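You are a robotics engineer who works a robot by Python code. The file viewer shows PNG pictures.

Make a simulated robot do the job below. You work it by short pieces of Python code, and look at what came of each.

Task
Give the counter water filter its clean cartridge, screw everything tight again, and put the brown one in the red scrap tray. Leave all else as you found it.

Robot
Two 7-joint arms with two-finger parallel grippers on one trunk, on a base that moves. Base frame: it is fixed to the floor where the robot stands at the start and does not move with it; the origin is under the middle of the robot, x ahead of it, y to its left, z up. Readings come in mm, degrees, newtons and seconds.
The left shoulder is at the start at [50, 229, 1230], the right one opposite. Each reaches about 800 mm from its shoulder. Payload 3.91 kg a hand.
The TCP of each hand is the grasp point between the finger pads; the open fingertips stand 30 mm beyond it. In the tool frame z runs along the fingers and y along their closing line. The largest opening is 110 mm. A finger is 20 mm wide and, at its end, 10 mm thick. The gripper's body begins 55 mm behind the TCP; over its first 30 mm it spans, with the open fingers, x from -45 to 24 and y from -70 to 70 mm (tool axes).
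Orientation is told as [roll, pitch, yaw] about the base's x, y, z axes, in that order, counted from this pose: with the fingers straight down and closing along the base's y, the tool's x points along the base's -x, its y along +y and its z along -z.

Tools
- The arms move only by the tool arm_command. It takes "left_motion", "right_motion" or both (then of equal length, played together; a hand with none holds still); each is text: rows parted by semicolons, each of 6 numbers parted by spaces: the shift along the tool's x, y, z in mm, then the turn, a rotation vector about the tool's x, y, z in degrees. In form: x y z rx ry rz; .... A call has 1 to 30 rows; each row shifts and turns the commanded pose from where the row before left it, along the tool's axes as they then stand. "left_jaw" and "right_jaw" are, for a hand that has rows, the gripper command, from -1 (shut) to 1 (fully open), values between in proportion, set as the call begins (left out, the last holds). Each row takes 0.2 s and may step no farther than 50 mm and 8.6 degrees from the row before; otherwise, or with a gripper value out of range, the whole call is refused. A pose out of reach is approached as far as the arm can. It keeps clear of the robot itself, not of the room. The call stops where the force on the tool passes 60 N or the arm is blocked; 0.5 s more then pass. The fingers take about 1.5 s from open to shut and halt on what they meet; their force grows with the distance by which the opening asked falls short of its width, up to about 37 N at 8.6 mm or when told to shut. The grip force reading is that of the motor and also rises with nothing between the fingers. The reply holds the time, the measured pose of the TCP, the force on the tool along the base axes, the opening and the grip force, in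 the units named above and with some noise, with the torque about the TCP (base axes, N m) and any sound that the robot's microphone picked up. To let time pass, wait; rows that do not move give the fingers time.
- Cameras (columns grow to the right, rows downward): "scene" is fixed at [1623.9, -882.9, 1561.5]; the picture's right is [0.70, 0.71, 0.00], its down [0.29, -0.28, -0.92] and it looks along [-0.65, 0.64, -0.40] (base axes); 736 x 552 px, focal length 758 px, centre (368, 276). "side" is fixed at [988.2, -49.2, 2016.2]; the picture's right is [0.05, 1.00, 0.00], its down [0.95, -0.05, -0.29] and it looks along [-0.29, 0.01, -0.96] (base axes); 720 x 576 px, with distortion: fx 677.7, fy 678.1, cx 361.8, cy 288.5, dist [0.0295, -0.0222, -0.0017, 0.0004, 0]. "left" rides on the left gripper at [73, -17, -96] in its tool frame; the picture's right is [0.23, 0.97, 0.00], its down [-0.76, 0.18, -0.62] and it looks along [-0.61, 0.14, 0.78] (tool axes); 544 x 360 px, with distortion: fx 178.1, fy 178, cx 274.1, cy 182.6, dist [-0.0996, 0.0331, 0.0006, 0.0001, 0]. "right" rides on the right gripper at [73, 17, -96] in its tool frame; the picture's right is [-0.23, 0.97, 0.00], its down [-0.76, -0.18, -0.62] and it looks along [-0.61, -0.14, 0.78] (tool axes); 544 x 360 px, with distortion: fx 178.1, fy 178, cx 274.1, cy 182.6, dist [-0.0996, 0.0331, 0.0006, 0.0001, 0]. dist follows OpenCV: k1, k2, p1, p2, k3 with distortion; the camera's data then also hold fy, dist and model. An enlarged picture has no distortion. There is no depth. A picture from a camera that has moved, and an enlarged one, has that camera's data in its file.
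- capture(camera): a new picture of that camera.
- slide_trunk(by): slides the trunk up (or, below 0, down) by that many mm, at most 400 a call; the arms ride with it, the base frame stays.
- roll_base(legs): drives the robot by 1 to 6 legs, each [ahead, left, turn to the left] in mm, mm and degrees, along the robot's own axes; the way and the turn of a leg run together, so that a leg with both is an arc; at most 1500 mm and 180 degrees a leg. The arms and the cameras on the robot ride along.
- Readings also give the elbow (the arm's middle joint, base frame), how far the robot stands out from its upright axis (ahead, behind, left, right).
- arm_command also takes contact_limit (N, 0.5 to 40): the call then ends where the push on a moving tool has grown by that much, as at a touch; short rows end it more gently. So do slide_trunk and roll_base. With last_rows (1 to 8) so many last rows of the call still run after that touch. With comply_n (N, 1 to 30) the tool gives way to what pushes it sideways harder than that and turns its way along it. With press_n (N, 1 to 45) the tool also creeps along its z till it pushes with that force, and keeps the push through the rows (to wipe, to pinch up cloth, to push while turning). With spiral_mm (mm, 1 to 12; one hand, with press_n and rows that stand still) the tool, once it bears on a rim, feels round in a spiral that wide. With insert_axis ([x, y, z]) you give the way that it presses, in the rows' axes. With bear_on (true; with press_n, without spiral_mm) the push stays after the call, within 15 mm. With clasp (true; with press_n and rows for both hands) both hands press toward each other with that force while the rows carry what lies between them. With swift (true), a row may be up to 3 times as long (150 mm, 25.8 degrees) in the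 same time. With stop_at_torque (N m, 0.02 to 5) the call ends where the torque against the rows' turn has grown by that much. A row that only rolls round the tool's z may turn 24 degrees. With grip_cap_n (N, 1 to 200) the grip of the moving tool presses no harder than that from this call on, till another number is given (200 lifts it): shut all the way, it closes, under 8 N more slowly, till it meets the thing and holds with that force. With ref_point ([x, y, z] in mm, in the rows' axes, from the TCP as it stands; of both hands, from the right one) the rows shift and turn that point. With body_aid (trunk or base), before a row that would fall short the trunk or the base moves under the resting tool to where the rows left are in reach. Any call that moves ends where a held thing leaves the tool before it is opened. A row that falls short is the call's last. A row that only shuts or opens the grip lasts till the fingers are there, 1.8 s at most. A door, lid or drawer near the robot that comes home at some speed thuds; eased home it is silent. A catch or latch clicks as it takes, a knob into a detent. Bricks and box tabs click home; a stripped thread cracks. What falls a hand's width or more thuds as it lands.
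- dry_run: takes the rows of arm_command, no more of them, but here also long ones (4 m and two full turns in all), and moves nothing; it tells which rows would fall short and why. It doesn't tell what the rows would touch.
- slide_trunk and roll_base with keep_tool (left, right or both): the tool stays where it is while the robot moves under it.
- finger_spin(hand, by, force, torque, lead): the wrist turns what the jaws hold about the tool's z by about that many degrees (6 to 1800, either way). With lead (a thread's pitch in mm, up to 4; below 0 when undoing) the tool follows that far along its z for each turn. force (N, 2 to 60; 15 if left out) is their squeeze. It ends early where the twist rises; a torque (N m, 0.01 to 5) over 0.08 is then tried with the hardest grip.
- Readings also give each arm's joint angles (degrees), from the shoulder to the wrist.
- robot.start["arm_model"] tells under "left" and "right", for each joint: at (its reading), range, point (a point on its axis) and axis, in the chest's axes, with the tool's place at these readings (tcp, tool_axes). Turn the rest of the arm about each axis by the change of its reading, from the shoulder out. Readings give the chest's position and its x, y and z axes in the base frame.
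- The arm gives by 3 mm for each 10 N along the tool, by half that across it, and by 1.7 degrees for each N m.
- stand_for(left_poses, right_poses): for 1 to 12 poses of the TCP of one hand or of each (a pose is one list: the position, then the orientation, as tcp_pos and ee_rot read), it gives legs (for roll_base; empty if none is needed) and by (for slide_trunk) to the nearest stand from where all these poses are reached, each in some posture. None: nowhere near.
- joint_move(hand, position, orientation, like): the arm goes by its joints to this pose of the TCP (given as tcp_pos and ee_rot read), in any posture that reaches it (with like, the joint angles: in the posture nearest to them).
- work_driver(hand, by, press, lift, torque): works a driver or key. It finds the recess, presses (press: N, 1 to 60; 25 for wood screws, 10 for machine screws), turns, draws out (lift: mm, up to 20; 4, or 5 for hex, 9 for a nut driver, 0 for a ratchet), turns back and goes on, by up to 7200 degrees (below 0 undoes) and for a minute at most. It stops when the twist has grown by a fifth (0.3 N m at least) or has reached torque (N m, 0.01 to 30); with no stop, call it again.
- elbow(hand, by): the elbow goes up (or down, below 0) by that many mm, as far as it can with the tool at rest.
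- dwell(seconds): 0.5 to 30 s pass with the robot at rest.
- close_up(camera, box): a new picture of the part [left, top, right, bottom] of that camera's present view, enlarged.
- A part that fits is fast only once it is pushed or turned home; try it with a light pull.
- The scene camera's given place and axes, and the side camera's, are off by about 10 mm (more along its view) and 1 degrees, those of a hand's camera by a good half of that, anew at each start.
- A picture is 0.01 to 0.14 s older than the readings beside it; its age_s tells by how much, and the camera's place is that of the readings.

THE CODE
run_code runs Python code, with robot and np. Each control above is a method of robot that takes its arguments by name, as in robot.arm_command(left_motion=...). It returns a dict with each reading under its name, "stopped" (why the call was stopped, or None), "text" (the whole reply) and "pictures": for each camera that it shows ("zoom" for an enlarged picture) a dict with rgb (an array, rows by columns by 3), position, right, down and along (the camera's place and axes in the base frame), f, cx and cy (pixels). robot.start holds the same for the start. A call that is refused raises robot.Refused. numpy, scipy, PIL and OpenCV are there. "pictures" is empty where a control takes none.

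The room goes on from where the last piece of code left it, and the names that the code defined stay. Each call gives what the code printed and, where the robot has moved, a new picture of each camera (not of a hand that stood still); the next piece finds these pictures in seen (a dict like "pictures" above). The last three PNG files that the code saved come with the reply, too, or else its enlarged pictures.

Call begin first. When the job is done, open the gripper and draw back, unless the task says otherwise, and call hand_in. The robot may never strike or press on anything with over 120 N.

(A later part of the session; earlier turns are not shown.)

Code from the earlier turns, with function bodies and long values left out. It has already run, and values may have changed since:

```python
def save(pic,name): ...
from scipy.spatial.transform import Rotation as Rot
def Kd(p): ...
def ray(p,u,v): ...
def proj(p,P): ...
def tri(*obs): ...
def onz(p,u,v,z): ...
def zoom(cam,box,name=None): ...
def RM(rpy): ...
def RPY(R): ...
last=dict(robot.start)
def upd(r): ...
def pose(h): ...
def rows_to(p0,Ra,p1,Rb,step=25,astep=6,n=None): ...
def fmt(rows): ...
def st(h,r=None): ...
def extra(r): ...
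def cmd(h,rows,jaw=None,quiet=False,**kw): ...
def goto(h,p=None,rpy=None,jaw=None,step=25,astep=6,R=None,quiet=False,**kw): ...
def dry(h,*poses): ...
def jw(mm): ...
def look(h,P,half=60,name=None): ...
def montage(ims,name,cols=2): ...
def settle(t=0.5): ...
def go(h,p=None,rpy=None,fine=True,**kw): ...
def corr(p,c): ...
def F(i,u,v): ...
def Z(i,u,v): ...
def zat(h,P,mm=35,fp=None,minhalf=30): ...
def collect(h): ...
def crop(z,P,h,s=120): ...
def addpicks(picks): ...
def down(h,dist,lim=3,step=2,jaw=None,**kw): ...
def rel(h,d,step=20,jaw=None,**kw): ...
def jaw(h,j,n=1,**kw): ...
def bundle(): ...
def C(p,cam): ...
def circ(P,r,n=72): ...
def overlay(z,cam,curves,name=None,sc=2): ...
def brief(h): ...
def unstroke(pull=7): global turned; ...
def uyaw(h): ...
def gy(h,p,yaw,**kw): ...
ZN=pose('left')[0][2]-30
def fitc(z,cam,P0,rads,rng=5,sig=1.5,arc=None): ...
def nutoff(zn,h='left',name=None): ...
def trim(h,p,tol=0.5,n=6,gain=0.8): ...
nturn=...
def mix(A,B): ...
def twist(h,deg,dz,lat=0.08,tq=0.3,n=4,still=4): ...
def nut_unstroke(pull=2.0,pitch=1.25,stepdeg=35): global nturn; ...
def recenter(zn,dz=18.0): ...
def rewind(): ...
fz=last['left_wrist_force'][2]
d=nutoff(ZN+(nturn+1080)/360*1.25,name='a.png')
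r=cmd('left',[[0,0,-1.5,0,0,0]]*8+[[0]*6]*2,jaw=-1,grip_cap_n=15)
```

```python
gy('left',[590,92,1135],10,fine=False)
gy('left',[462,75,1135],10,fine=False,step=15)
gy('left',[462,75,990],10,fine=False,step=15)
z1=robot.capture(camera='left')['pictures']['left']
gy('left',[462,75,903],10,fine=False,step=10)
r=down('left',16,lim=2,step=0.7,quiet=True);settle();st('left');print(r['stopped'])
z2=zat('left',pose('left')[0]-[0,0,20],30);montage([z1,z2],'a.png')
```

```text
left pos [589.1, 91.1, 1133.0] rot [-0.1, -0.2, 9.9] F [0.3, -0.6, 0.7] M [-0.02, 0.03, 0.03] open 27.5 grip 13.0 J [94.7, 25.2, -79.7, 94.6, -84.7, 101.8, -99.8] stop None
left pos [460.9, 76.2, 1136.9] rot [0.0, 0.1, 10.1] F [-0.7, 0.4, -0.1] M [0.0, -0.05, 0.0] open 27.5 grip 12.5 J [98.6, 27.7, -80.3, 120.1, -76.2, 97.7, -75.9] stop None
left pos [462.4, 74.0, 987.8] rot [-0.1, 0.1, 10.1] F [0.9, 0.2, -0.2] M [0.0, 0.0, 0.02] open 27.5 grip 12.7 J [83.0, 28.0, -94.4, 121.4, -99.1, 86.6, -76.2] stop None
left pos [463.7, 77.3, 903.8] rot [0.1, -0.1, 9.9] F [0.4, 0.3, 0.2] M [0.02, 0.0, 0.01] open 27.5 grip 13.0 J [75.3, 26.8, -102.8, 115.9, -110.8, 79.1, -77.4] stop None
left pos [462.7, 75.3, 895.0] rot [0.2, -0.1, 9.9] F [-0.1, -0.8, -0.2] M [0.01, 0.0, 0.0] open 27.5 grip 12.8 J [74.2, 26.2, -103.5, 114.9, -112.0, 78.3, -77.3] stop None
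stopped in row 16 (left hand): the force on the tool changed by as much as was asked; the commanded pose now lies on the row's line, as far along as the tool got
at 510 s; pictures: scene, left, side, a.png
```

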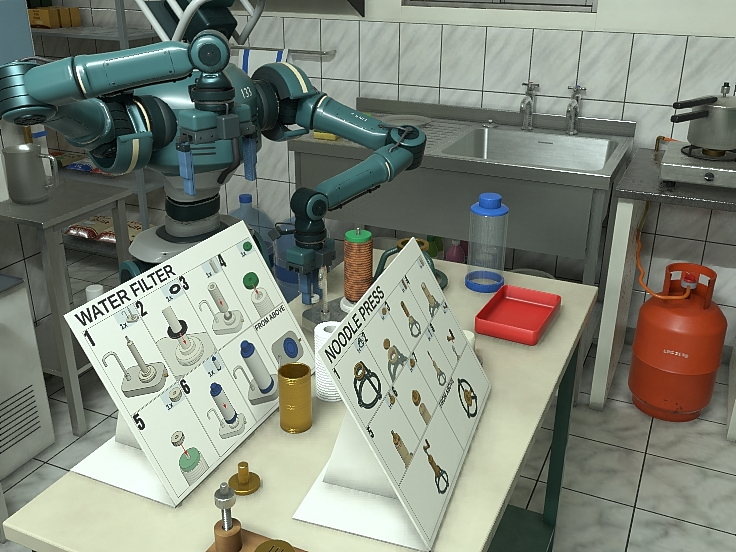

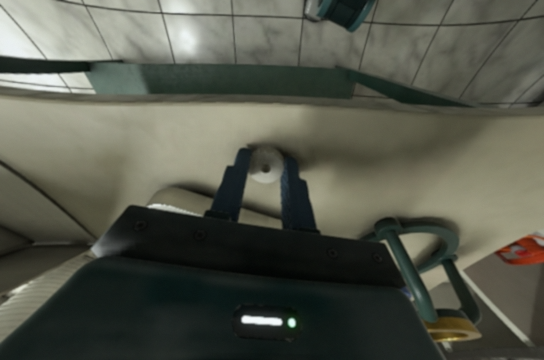

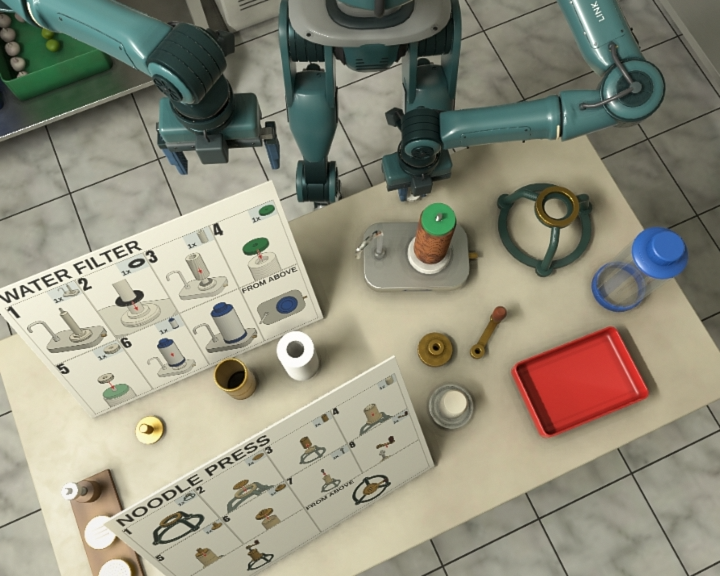

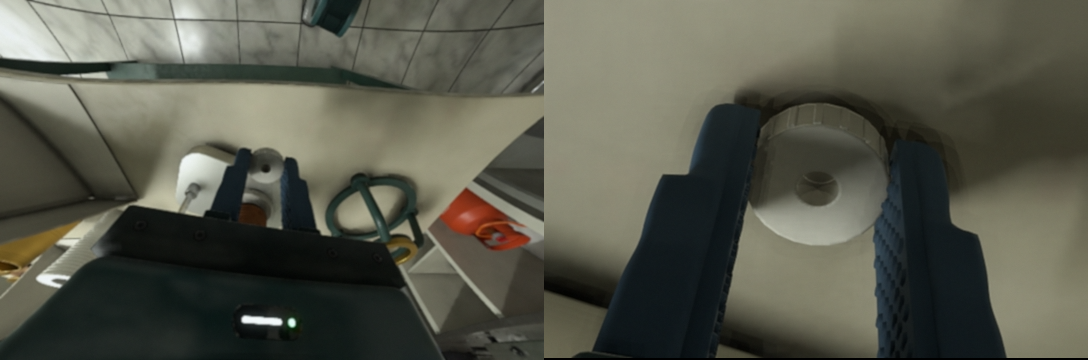

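```python
NP=pose('left')[0].copy()
jaw('left',jw(44),quiet=True);settle()
z1=zat('left',pose('left')[0]-[0,0,20],30)
rel('left',[0,0,30],step=6,quiet=True);settle()
z2=zat('left',NP-[0,0,20],30)
gy('left',[462,75,1120],10,fine=False,step=20)
gy('left',[589,93,1120],10,fine=False,jaw=jw(68))
gy('left',[589,93,1095],10,fine=False)
ZG=1047.
def capoff(zg,h='left',name=None,P0=None):
    p,R=pose(h);ax=p+R[:,2]*(zg-p[2])/R[2,2]
    if P0 is None:P0=ax
    z=zat(h,P0,30)
    X,s=fitc(z,h,P0,[(25.6,0),(4.8,0)],rng=4)
    if name: overlay(z,h,[circ(X,25.6),circ(X,4.8,24),circ(ax,1,12)],name)
    print('cap',X,'off',X-ax,'tool',R.T@(X-ax),'score',round(s,1))
    return X-ax
d=capoff(ZG,name='b.png');montage([z1,z2],'a.png')
```

```text
left pos [458.9, 76.1, 1121.7] rot [-0.2, 0.2, 9.9] F [-0.1, 0.2, -0.1] M [0.0, 0.0, 0.0] open 44.4 grip 0.1 J [95.9, 27.7, -80.8, 121.3, -79.1, 97.2, -75.4] stop None
left pos [589.6, 92.8, 1117.2] rot [0.2, 0.1, 9.8] F [0.0, -0.7, 0.4] M [-0.01, -0.01, 0.0] open 68.4 grip 0.1 J [94.3, 25.6, -82.7, 95.0, -85.4, 99.0, -100.2] stop None
left pos [590.4, 92.2, 1096.1] rot [-0.2, -0.3, 10.4] F [0.4, -0.5, -0.5] M [-0.02, -0.03, -0.01] open 68.4 grip 0.0 J [92.1, 26.2, -83.8, 96.1, -87.6, 96.6, -99.4] stop None
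cap [ 591.86   93.67 1047.  ] off [1.17 1.6  0.  ] tool [-1.44  1.36  0.  ] score 5.1
at 519 s; pictures: scene, left, side, b.png, a.png
```

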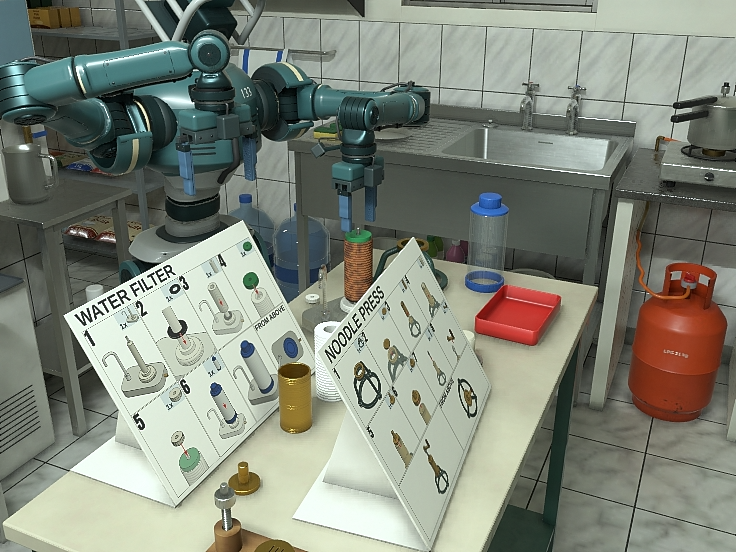

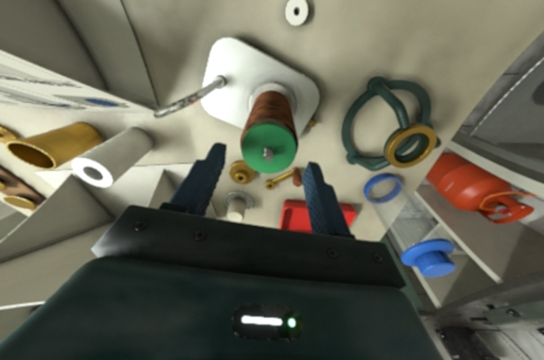

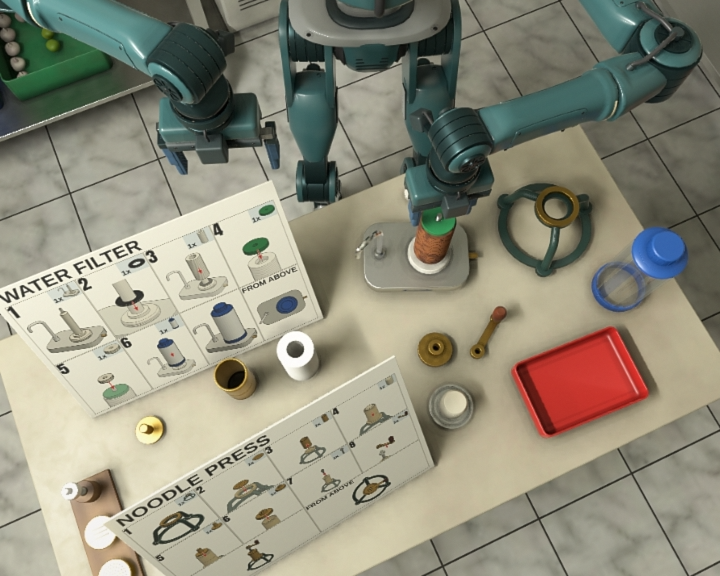

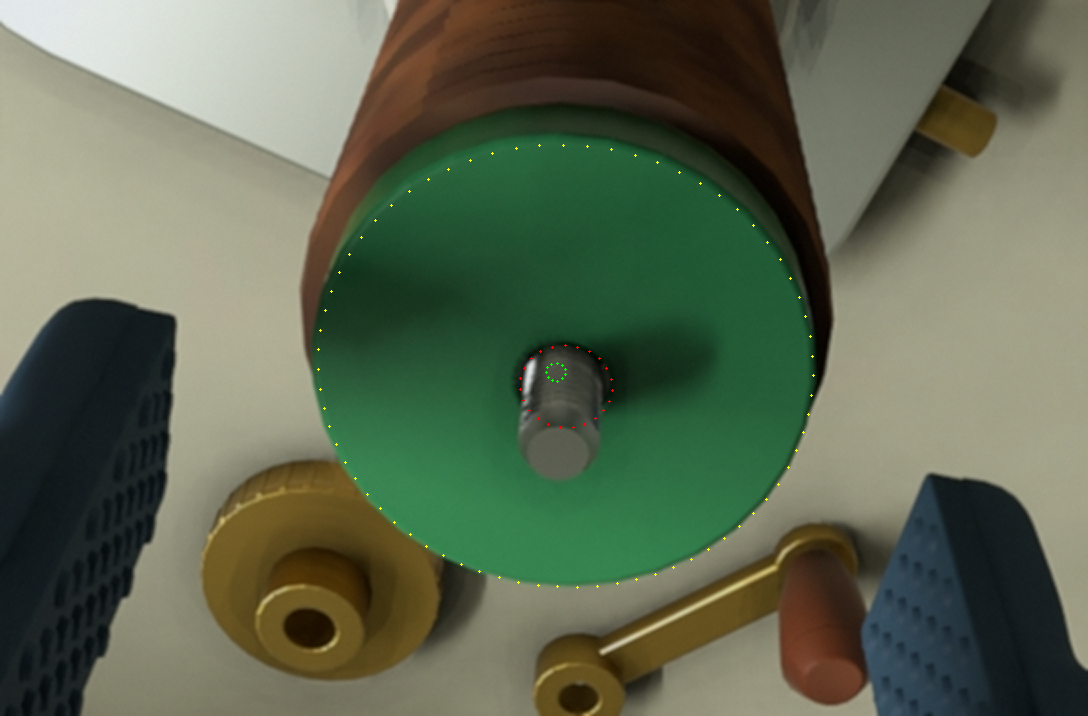

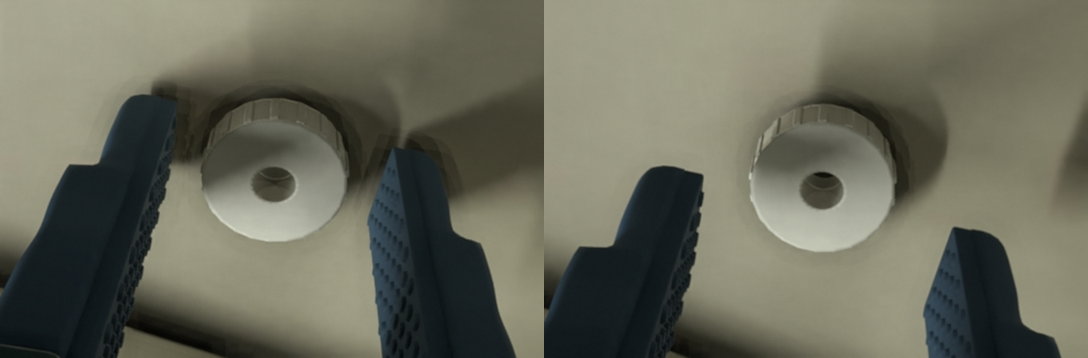

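```python
rel('left',[0.5,1.2,-8],jaw=jw(30),quiet=True);settle()
r=down('left',16,lim=2.5,step=0.7,quiet=True);settle();st('left');print(r['stopped'])
zt=pose('left')[0][2]
if r['stopped']:
    rel('left',[0,0,2],quiet=True);jaw('left',jw(66),quiet=True);settle()
    d=capoff(pose('left')[0][2]-32)
    rel('left',[d[0]*.7,d[1]*.7,-9.3],step=2,quiet=True);settle();st('left')
    d=capoff(pose('left')[0][2]-30+7.3,name='a.png')
    zoom('scene',[325,205,391,271],'b.png');
```

```text
left pos [592.2, 93.2, 1077.8] rot [-0.2, -0.3, 10.4] F [0.3, 0.5, 0.9] M [0.0, -0.03, 0.0] open 29.7 grip 0.0 J [90.4, 26.4, -84.8, 96.2, -89.3, 95.0, -99.8] stop None
stopped in row 19 (left hand): the force on the tool changed by as much as was asked; the commanded pose now lies on the row's line, as far along as the tool got
cap [ 589.95   93.83 1047.5 ] off [-0.83  1.11  0.  ] tool [ 0.62  1.24 -0.01] score 4.4
left pos [590.6, 93.5, 1070.2] rot [-0.2, -0.3, 10.3] F [-0.4, -0.3, 0.1] M [-0.01, 0.0, -0.01] open 66.0 grip 0.0 J [89.8, 26.6, -85.2, 96.8, -89.9, 94.4, -99.5] stop None
cap [ 593.08   92.49 1047.5 ] off [ 2.35 -0.96  0.  ] tool [-2.14 -1.36  0.02] score 4.2
at 530 s; pictures: scene, left, side, a.png, b.png
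```

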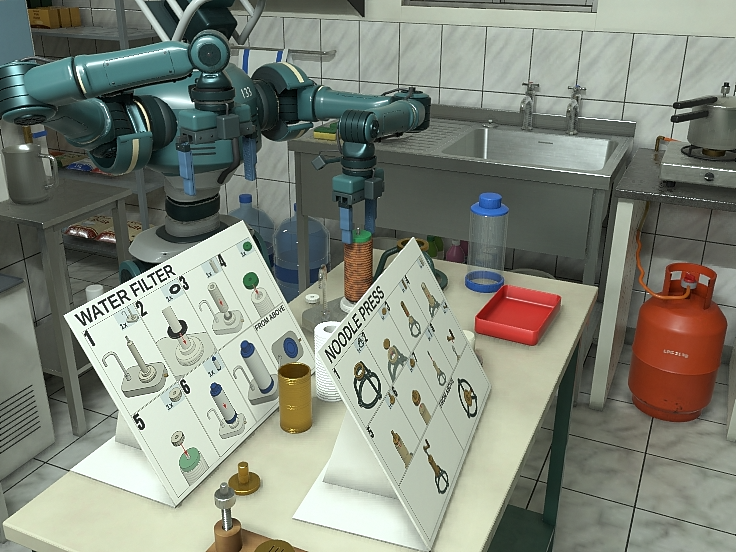

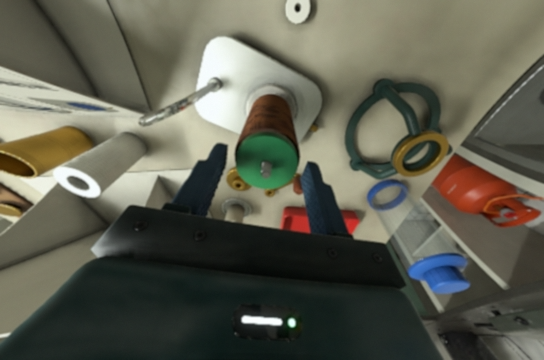

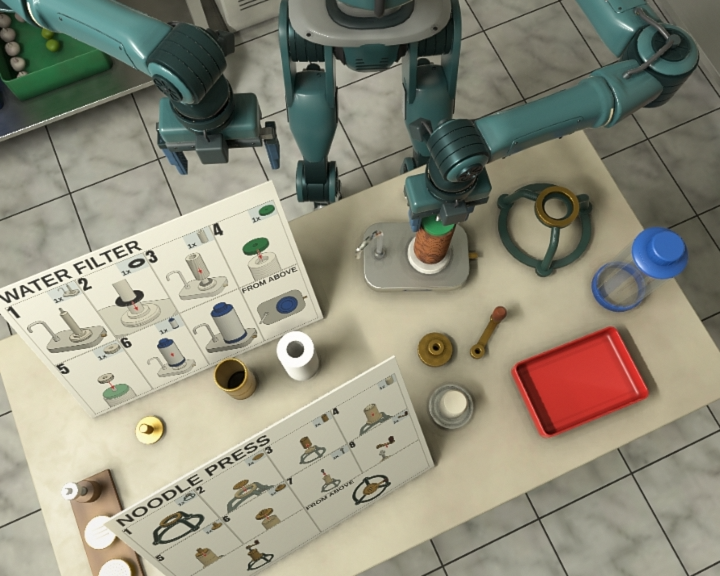

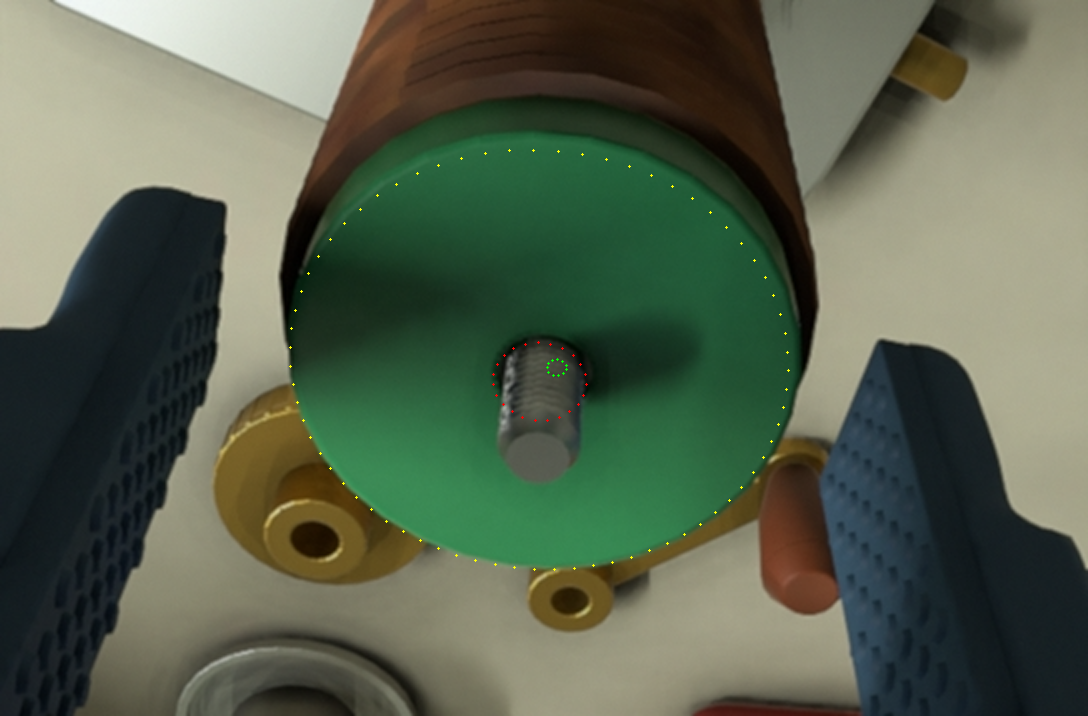

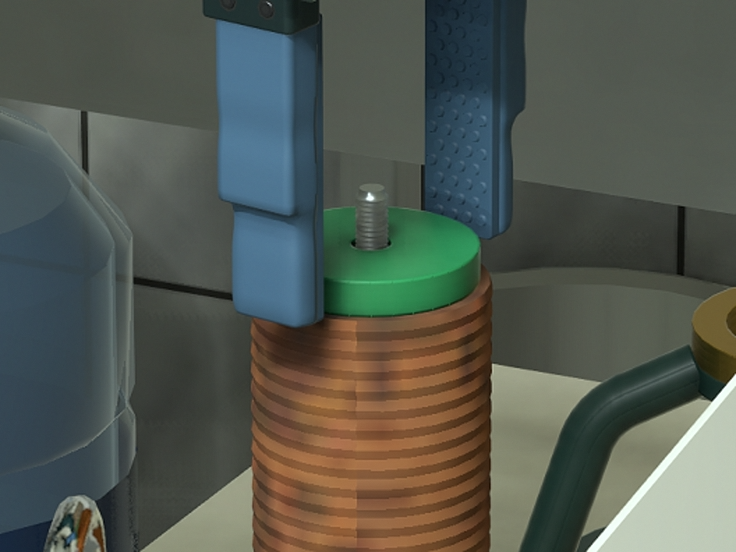

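```python
rel('left',[1.0,-0.6,0],quiet=True);settle()
jaw('left',-1,quiet=True,grip_cap_n=20);settle();st('left')
z1=zat('left',pose('left')[0]-[0,0,22],32)
if last['left_opening']<53:
    for i in range(4):
        r=cmd('left',[[0,0,-1.5,0,0,0]]*4+[[0]*6]*3,quiet=True);brief('left')
        if r['stopped'] or r['left_wrist_force'][2]<-4:break
z2=zat('left',pose('left')[0]-[0,0,22],32)
montage([z1,z2],'a.png');zoom('scene',[325,195,391,261],'b.png');
```

```text
left pos [592.4, 92.9, 1071.3] rot [-0.2, -0.3, 10.3] F [-0.9, -0.1, -0.5] M [0.02, 0.02, 0.02] open 50.3 grip 18.2 J [89.8, 26.4, -85.2, 96.2, -89.9, 94.4, -99.8] stop None
[ 591.4   92.2 1076.5] yaw 10.4 F [-0.3  0.3 -1.1] M [0.02 0.   0.03] op 50.3 j7 -99.7 
[ 591.9   92.9 1082.1] yaw 10.3 F [ 0.2 -0.1 -1.3] M [-0.02 -0.03 -0.02] op 50.3 j7 -99.8 
[ 592.5   93.9 1086.5] yaw 10.3 F [ 0.3 -0.3  0.1] M [-0.02 -0.04  0.01] op 50.3 j7 -99.8 
[ 591.7   93.1 1094.4] yaw 10.3 F [ 0.  -0.1 -1.1] M [ 0.01  0.01 -0.02] op 50.3 j7 -99.6
at 538 s; pictures: scene, left, side, a.png, b.png
```

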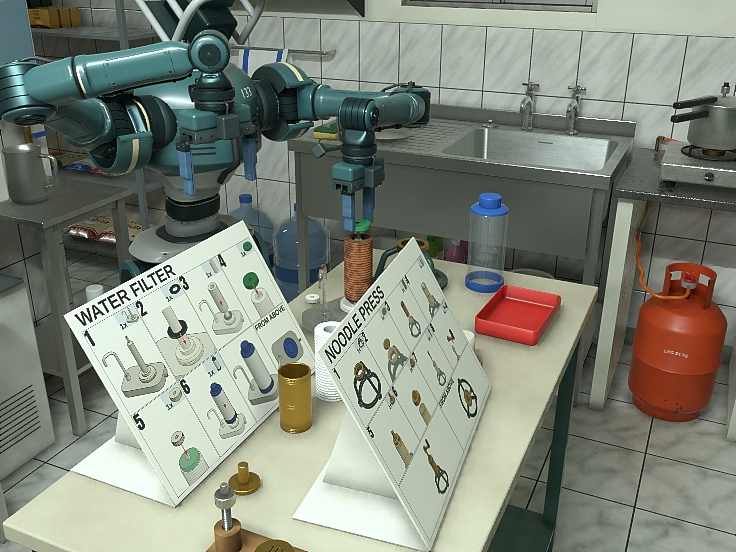

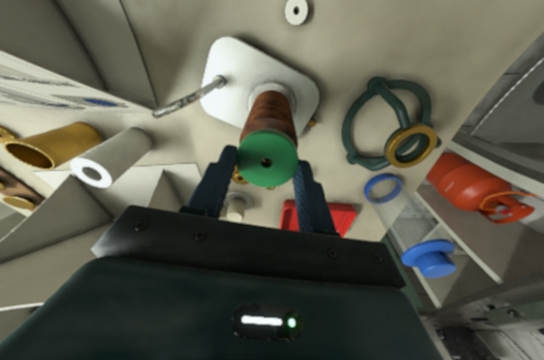

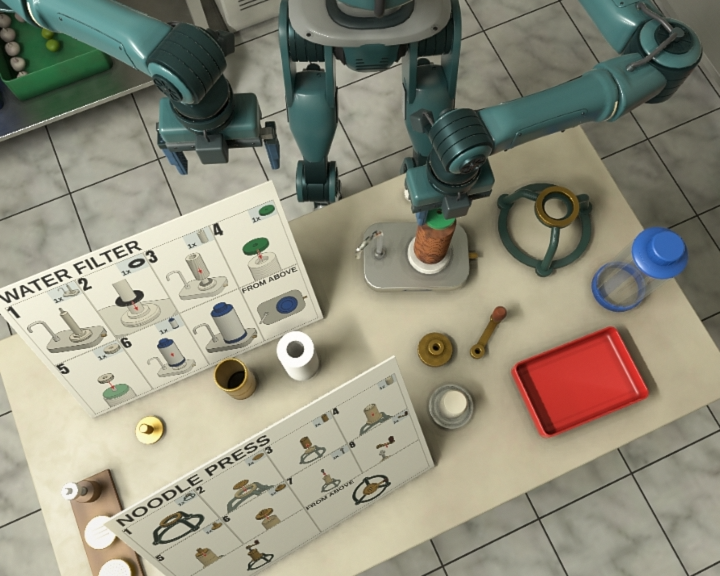

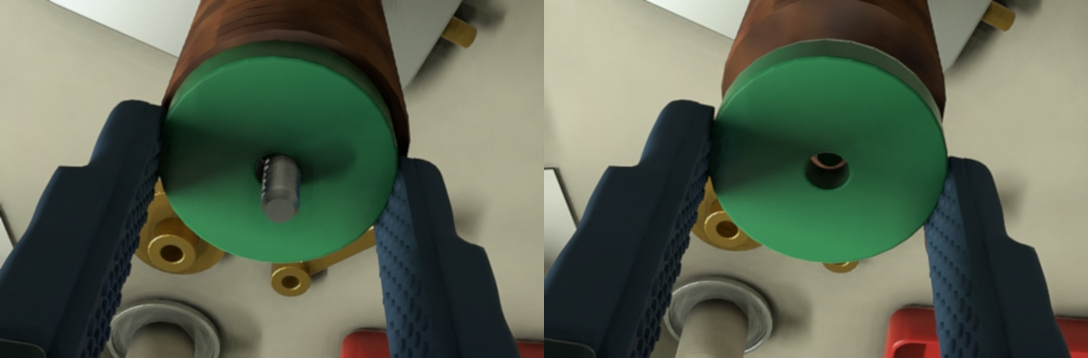

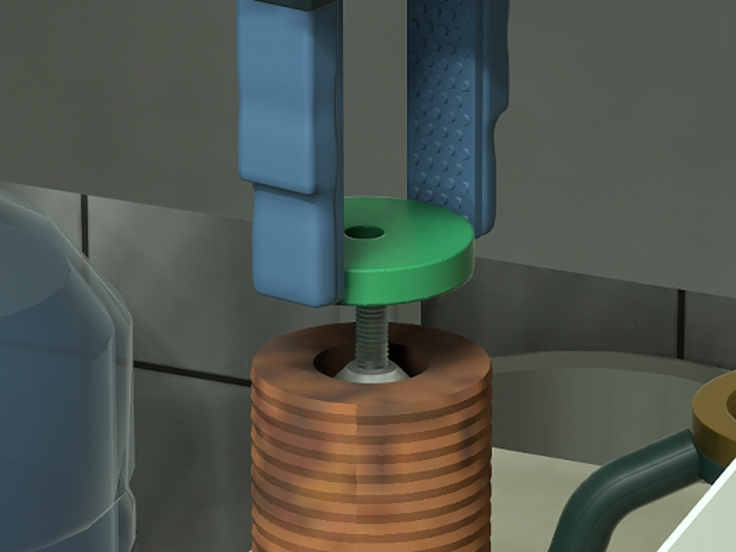

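```python
rel('left',[0,0,25],step=5,quiet=True);settle()
for p in ([445,165,1120],[445,165,980],[445,165,902]):
    r=gy('left',p,10,fine=False,step=12)
    if r['stopped']:break
else:
    r=down('left',16,lim=2,step=0.7,quiet=True);settle();st('left');print(r['stopped'])
    CP=pose('left')[0].copy()
    z1=zat('left',CP-[0,0,22],32)
    if r['stopped']:
        jaw('left',jw(66),quiet=True);settle()
        z2=zat('left',CP-[0,0,22],32)
        rel('left',[0,0,40],step=8,quiet=True);settle()
        montage([z1,z2,zat('left',CP-[0,0,22],50)],'a.png',3)
```

```text
left pos [444.7, 167.2, 1120.3] rot [0.2, -0.1, 9.8] F [-0.5, 0.3, 0.1] M [0.01, -0.04, -0.05] open 50.3 grip 17.7 J [93.4, 46.6, -76.8, 132.1, -77.7, 100.1, -83.3] stop None
left pos [444.9, 164.2, 980.6] rot [0.0, 0.3, 10.4] F [0.0, -0.1, -0.3] M [0.02, -0.02, -0.04] open 50.3 grip 17.9 J [75.9, 47.2, -89.9, 132.3, -103.7, 88.8, -84.3] stop None
left pos [443.4, 162.8, 902.4] rot [-0.1, -0.3, 9.8] F [0.1, -0.3, 0.3] M [-0.02, 0.0, 0.01] open 50.3 grip 17.6 J [67.0, 45.7, -96.6, 126.8, -117.3, 81.7, -86.0] stop None
left pos [445.2, 164.3, 892.1] rot [-0.1, -0.3, 9.8] F [-1.0, -0.3, -0.5] M [-0.01, 0.03, 0.01] open 50.3 grip 18.3 J [66.1, 45.7, -97.2, 125.6, -118.4, 80.5, -86.8] stop None
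stopped in row 16 (left hand): the force on the tool changed by as much as was asked; the commanded pose now lies on the row's line, as far along as the tool got
at 557 s; pictures: scene, left, side, a.png
```

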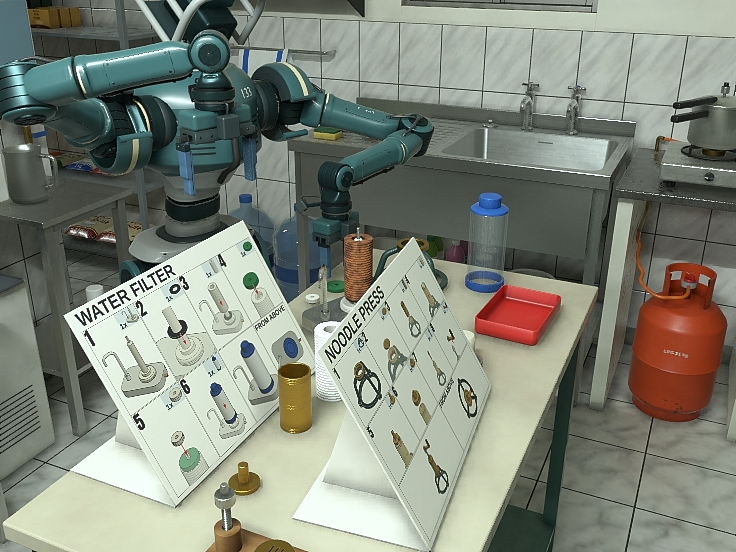

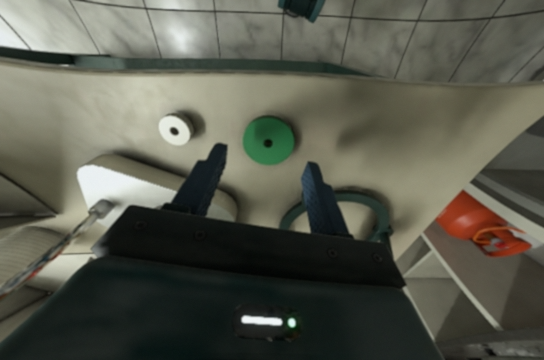

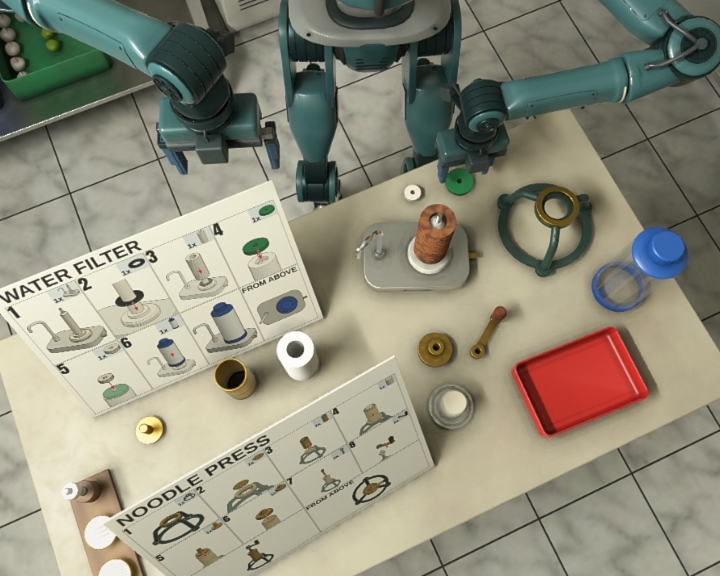

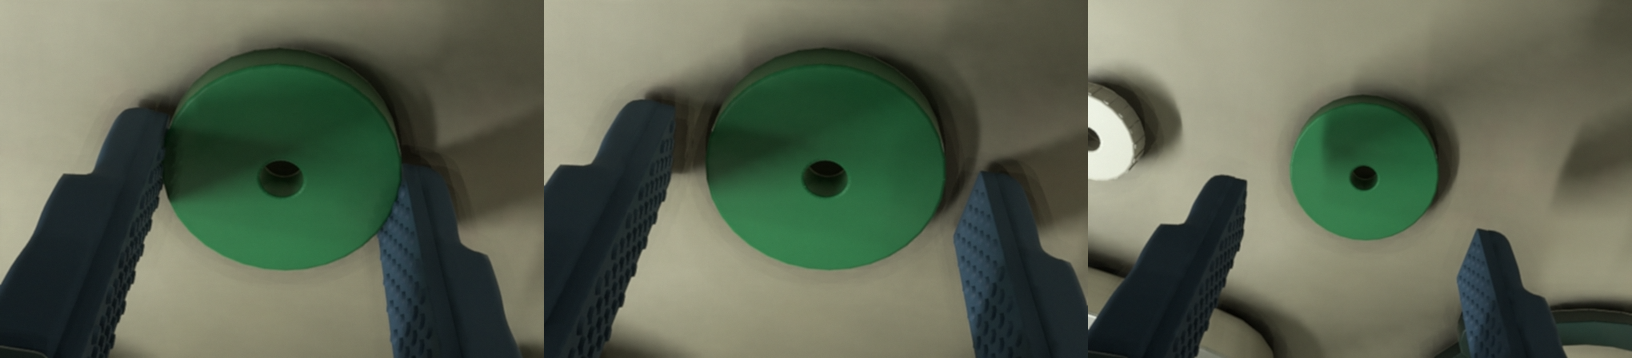

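```python
gy('left',[445,165,1130],10,fine=False,step=20)
OR=[0,-25,8]
dry('left',([590.5,93,1120],OR),([590.5,93,1020],OR),([590.5,93,1200],OR),([700,220,1200],OR),([826,322,1100],OR),([826,322,968],OR))
go('left',[590.5,93,1120],OR,fine=False,jaw=jw(80),grip_cap_n=25)
go('left',[590.5,93,1075],OR,fine=False)
p,R=pose('left');z=zat('left',[590.5,93,1038],40)
X,s=fitc(z,'left',[590.5,93,1038],[(28.5,0),(13.8,0)],rng=5);print(X,s)
overlay(z,'left',[circ(X,28.5),circ(X,13.8),circ([p[0],p[1],1038],1,12)],'a.png');
```

```text
left pos [443.9, 168.0, 1132.2] rot [-0.2, 0.2, 10.0] F [-0.4, 0.3, 0.2] M [0.02, -0.02, -0.01] open 66.4 grip 0.0 J [91.8, 46.4, -72.5, 131.7, -76.1, 102.9, -83.0] stop None
every row is in reach
left pos [593.0, 90.8, 1118.7] rot [0.0, -25.2, 7.8] F [0.1, -0.8, -0.5] M [-0.02, 0.01, 0.01] open 80.2 grip 0.1 J [96.1, 28.1, -84.9, 112.0, -107.3, 95.8, -90.2] stop None
left pos [588.8, 92.7, 1075.4] rot [-0.1, -25.2, 8.0] F [-0.7, 0.1, -0.7] M [0.04, 0.02, -0.01] open 80.2 grip 0.1 J [91.9, 28.8, -88.5, 113.9, -112.7, 92.7, -87.9] stop None
[ 592.04   94.   1038.  ] 4.206671568064363
at 563 s; pictures: scene, left, side, a.png
```

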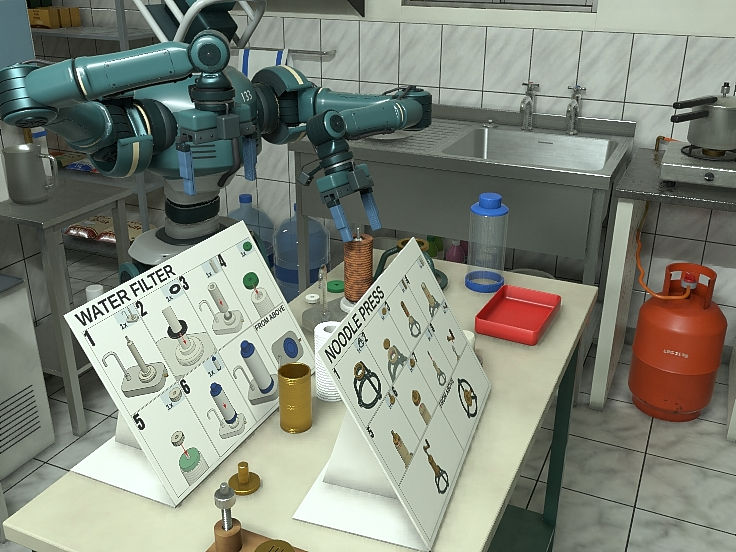

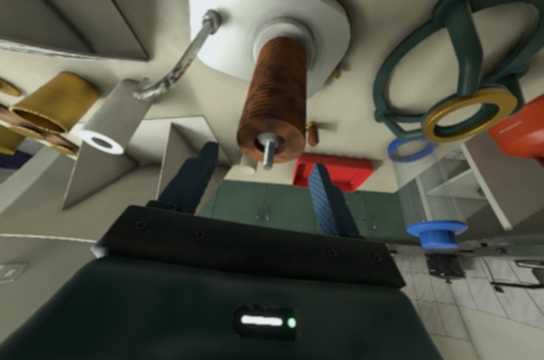

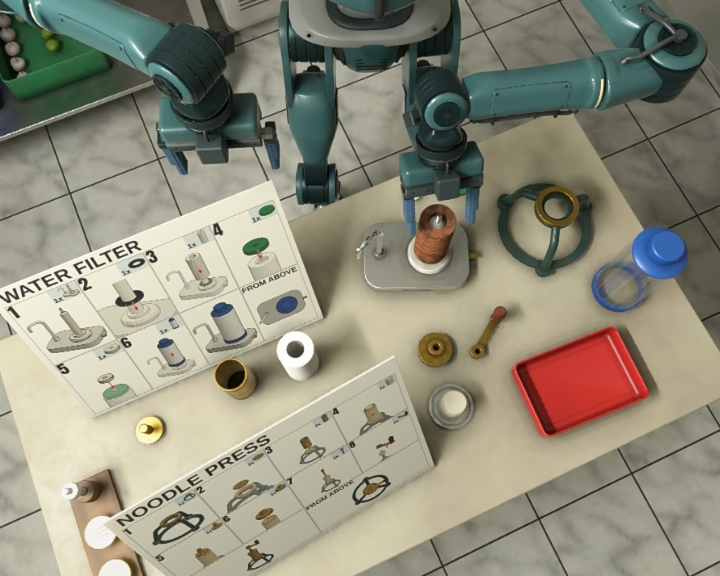

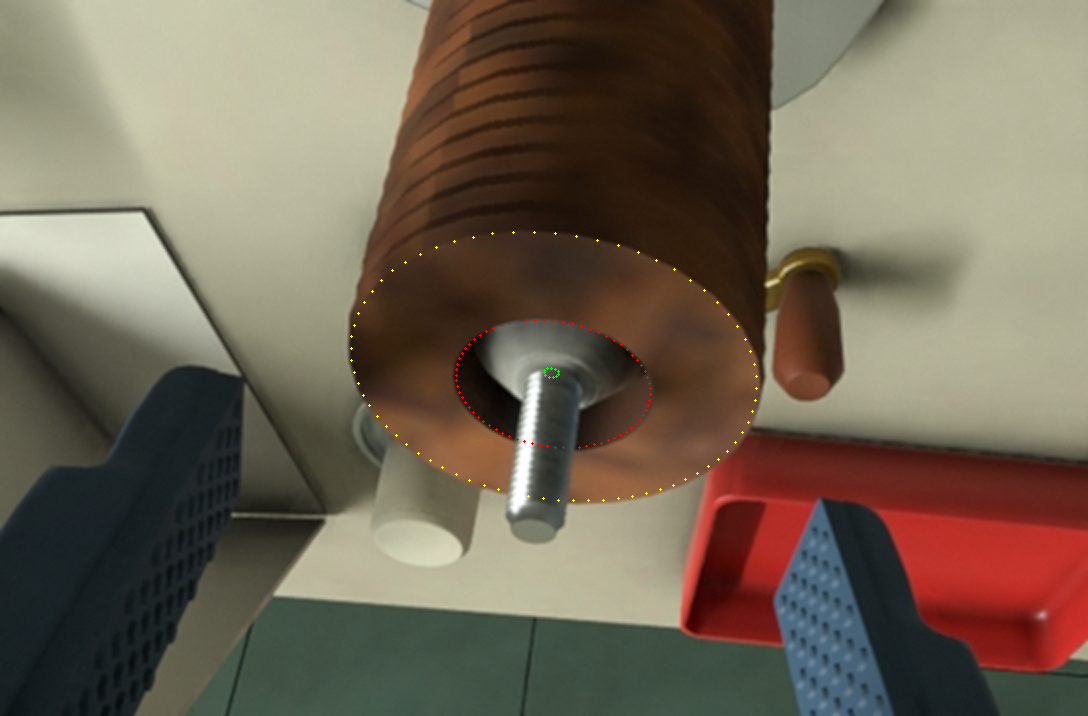

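```python
r=goto('left',[588.5,93.3,1021],OR,step=4,contact_limit=4,quiet=True);settle();st('left')
if not r['stopped']:
    jaw('left',-1,quiet=True,grip_cap_n=30);settle();st('left')
    for i in range(4):
        r=rel('left',[0,0,6],step=2,quiet=True);settle();brief('left')
        if r['stopped'] or np.linalg.norm(last['left_wrist_force'])>7:break
z1=zoom('scene',[320,260,390,330]);z2=zat('left',[590,93,915],45);z3=zoom('side',[395,225,465,285])
montage([z1,z2,z3],'a.png',3)
```

```text
left pos [588.5, 94.8, 1019.1] rot [0.1, -24.5, 7.7] F [-0.2, 0.0, -0.2] M [0.01, 0.01, 0.01] open 80.2 grip 0.1 J [86.5, 29.1, -93.0, 113.6, -119.2, 88.3, -86.4] stop None
left pos [589.5, 93.9, 1020.7] rot [0.1, -24.5, 8.1] F [-1.9, -2.5, 0.2] M [0.02, -0.02, -0.03] open 56.7 grip 28.9 J [86.5, 29.0, -93.0, 113.4, -119.2, 88.4, -86.2] stop None
[ 589.1   94.6 1026.1] yaw 8.1 F [ 1.2 -6.4 -2.8] M [-0.01  0.01  0.03] op 56.7 j7 -86.3
at 570 s; pictures: scene, left, side
```

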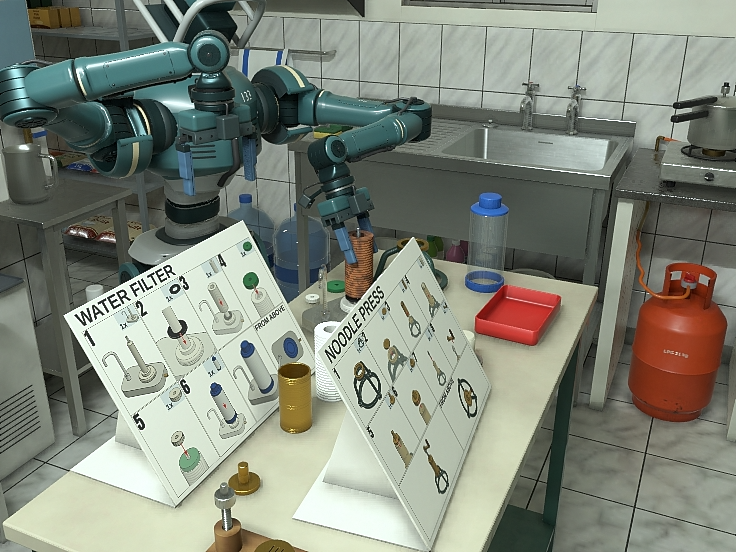

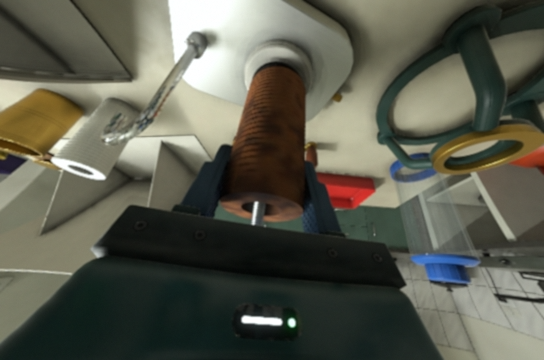

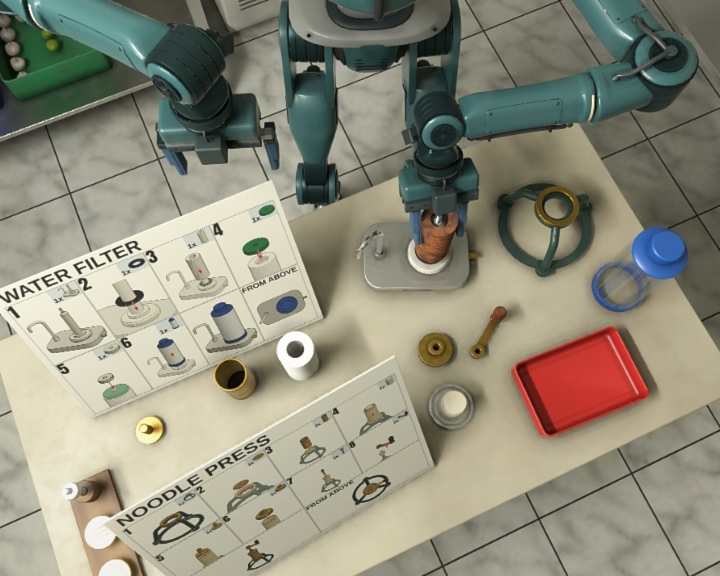

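```python
def latstep(h,dz,step=2.5,gain=0.25,mx=1.5,dead=1.2,**kw):
    F=np.array(last[h+'_wrist_force']);d=np.array([0,0,dz],float);m=np.linalg.norm(F[:2])
    if m>dead: d[:2]=F[:2]*min(gain,mx/m)
    n=max(1,int(np.ceil(abs(dz)/step)));R=pose(h)[1]
    return cmd(h,[list(R.T@d/n)+[0,0,0]]*n+[[0]*6]*4,quiet=True,**kw)
latstep('left',0);brief('left')
for i in range(4):
    r=latstep('left',6);brief('left')
    if r['stopped'] or np.linalg.norm(last['left_wrist_force'])>7:break
z1=zoom('scene',[320,260,390,330]);z2=zat('left',[590,93,915],45)
montage([z1,z2],'a.png',2)
```

```text
[ 589.5   94.4 1026.4] yaw 8.3 F [-0.3 -0.7 -1. ] M [ 0.01 -0.01 -0.01] op 56.7 j7 -86.2 
[ 587.6   93.2 1032.2] yaw 8.3 F [ 1.7  0.2 -1.5] M [-0.04 -0.05  0.03] op 56.7 j7 -86.0 
[ 588.3   93.3 1038.9] yaw 8.3 F [ 0.2 -0.2 -1.5] M [-0.02 -0.01 -0.01] op 56.7 j7 -86.4 
[ 589.9   93.  1044.9] yaw 8.3 F [-0.4  0.2 -1.4] M [-0.01  0.02  0.  ] op 56.7 j7 -86.8 
[ 588.7   94.1 1050.6] yaw 8.3 F [-0.1 -0.1 -1.9] M [ 0.01 -0.01  0.  ] op 56.7 j7 -87.0
at 577 s; pictures: scene, left, side, a.png
```

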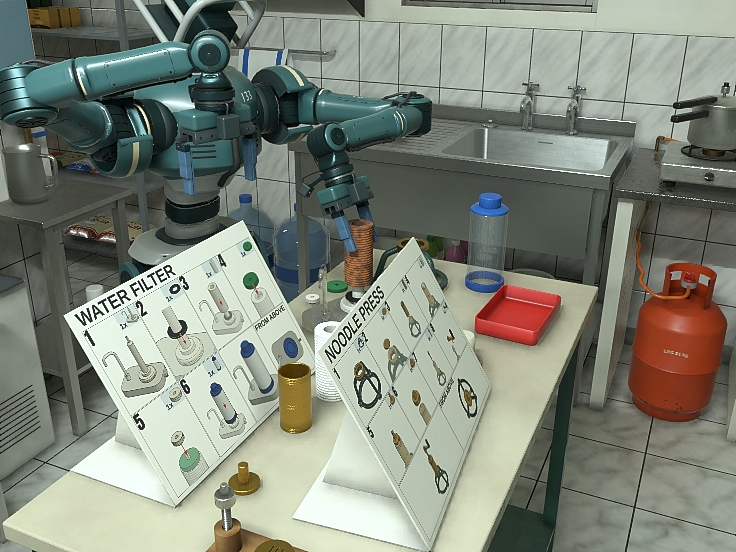

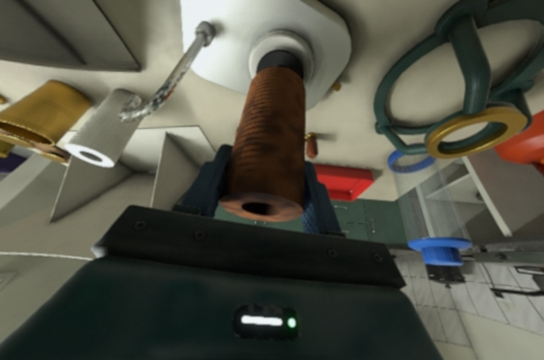

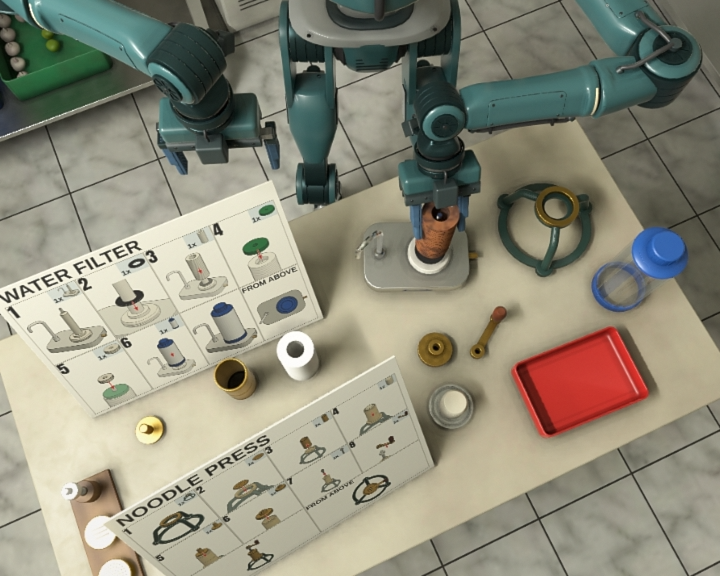

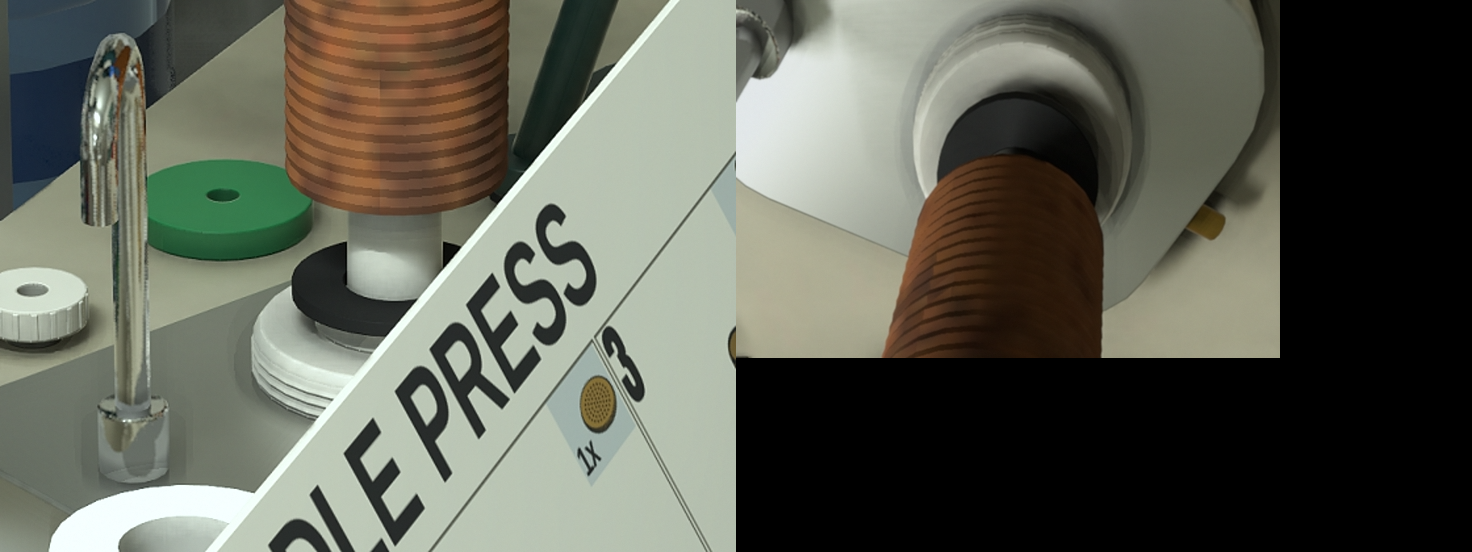

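```python
while pose('left')[0][2]<1188:
    r=latstep('left',14,step=3.5);brief('left')
    if r['stopped'] or np.linalg.norm(last['left_wrist_force'])>7:break
else:
    z1=zoom('scene',[300,150,420,330])
    for p in ([700,220,1195],[826,322,1080],[826,322,1005]):
        r=go('left',p,OR,step=12,fine=False)
        if r['stopped']:break
    z2=zoom('scene',[450,200,590,360]);z3=robot.capture(camera='left')['pictures']['left']
    montage([z1,z2],'a.png',2);zoom('side',[490,270,710,450],'b.png')
```

```text
[ 586.7   94.9 1063.5] yaw 8.3 F [-0.3 -0.3 -1. ] M [ 0.03 -0.02  0.01] op 56.7 j7 -87.4 
[ 587.3   92.5 1079.2] yaw 8.2 F [ 0.8  0.  -0.7] M [ 0.02 -0.07  0.02] op 56.7 j7 -87.6 
[ 588.1   94.6 1094.4] yaw 8.2 F [-0.6 -0.1 -0.7] M [-0.03  0.   -0.01] op 56.7 j7 -88.5 
[ 588.2   95.4 1107.6] yaw 8.2 F [-0.2 -0.2 -1.9] M [-0.01  0.01 -0.04] op 56.7 j7 -89.2 
[ 587.2   92.9 1119.6] yaw 8.2 F [ 0.8 -0.6 -1.3] M [0.01 0.02 0.03] op 56.7 j7 -89.7 
[ 587.9   93.6 1136.4] yaw 8.2 F [-0.1  0.2 -1. ] M [-0.02  0.01  0.02] op 56.7 j7 -90.5 
[ 587.6   91.6 1149.6] yaw 8.2 F [-0.5  0.1 -1.5] M [ 0.    0.03 -0.01] op 56.7 j7 -91.0 
[ 588.7   92.2 1162.4] yaw 8.2 F [-0.5  0.4 -1.4] M [ 0.   -0.02 -0.02] op 56.7 j7 -91.7 
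[ 587.3   92.6 1177.5] yaw 8.2 F [-0.2  0.7 -0.8] M [-0.02  0.   -0.02] op 56.7 j7 -92.4 
[ 589.    93.2 1192.9] yaw 8.2 F [ 0.6 -0.9 -0.9] M [0.01 0.05 0.02] op 56.7 j7 -93.4 
left pos [699.4, 220.0, 1194.1] rot [0.0, -25.2, 8.1] F [-0.4, -0.1, -1.6] M [0.01, -0.02, -0.02] open 56.7 grip 29.5 J [100.5, 38.8, -79.9, 90.0, -103.4, 93.6, -122.6] stop None
left pos [825.9, 321.7, 1080.0] rot [0.1, -25.1, 8.1] F [0.5, -0.1, -0.7] M [0.04, -0.03, 0.02] open 56.7 grip 29.3 J [89.2, 31.4, -82.7, 51.2, -106.8, 72.8, -151.0] stop None
left pos [828.4, 321.3, 1006.6] rot [-0.2, -25.2, 7.6] F [0.1, 0.3, -0.5] M [-0.02, 0.0, -0.05] open 56.7 grip 28.5 J [82.4, 30.6, -84.1, 49.7, -108.3, 65.1, -150.5] stop None
at 604 s; pictures: scene, left, side, a.png, b.png
```

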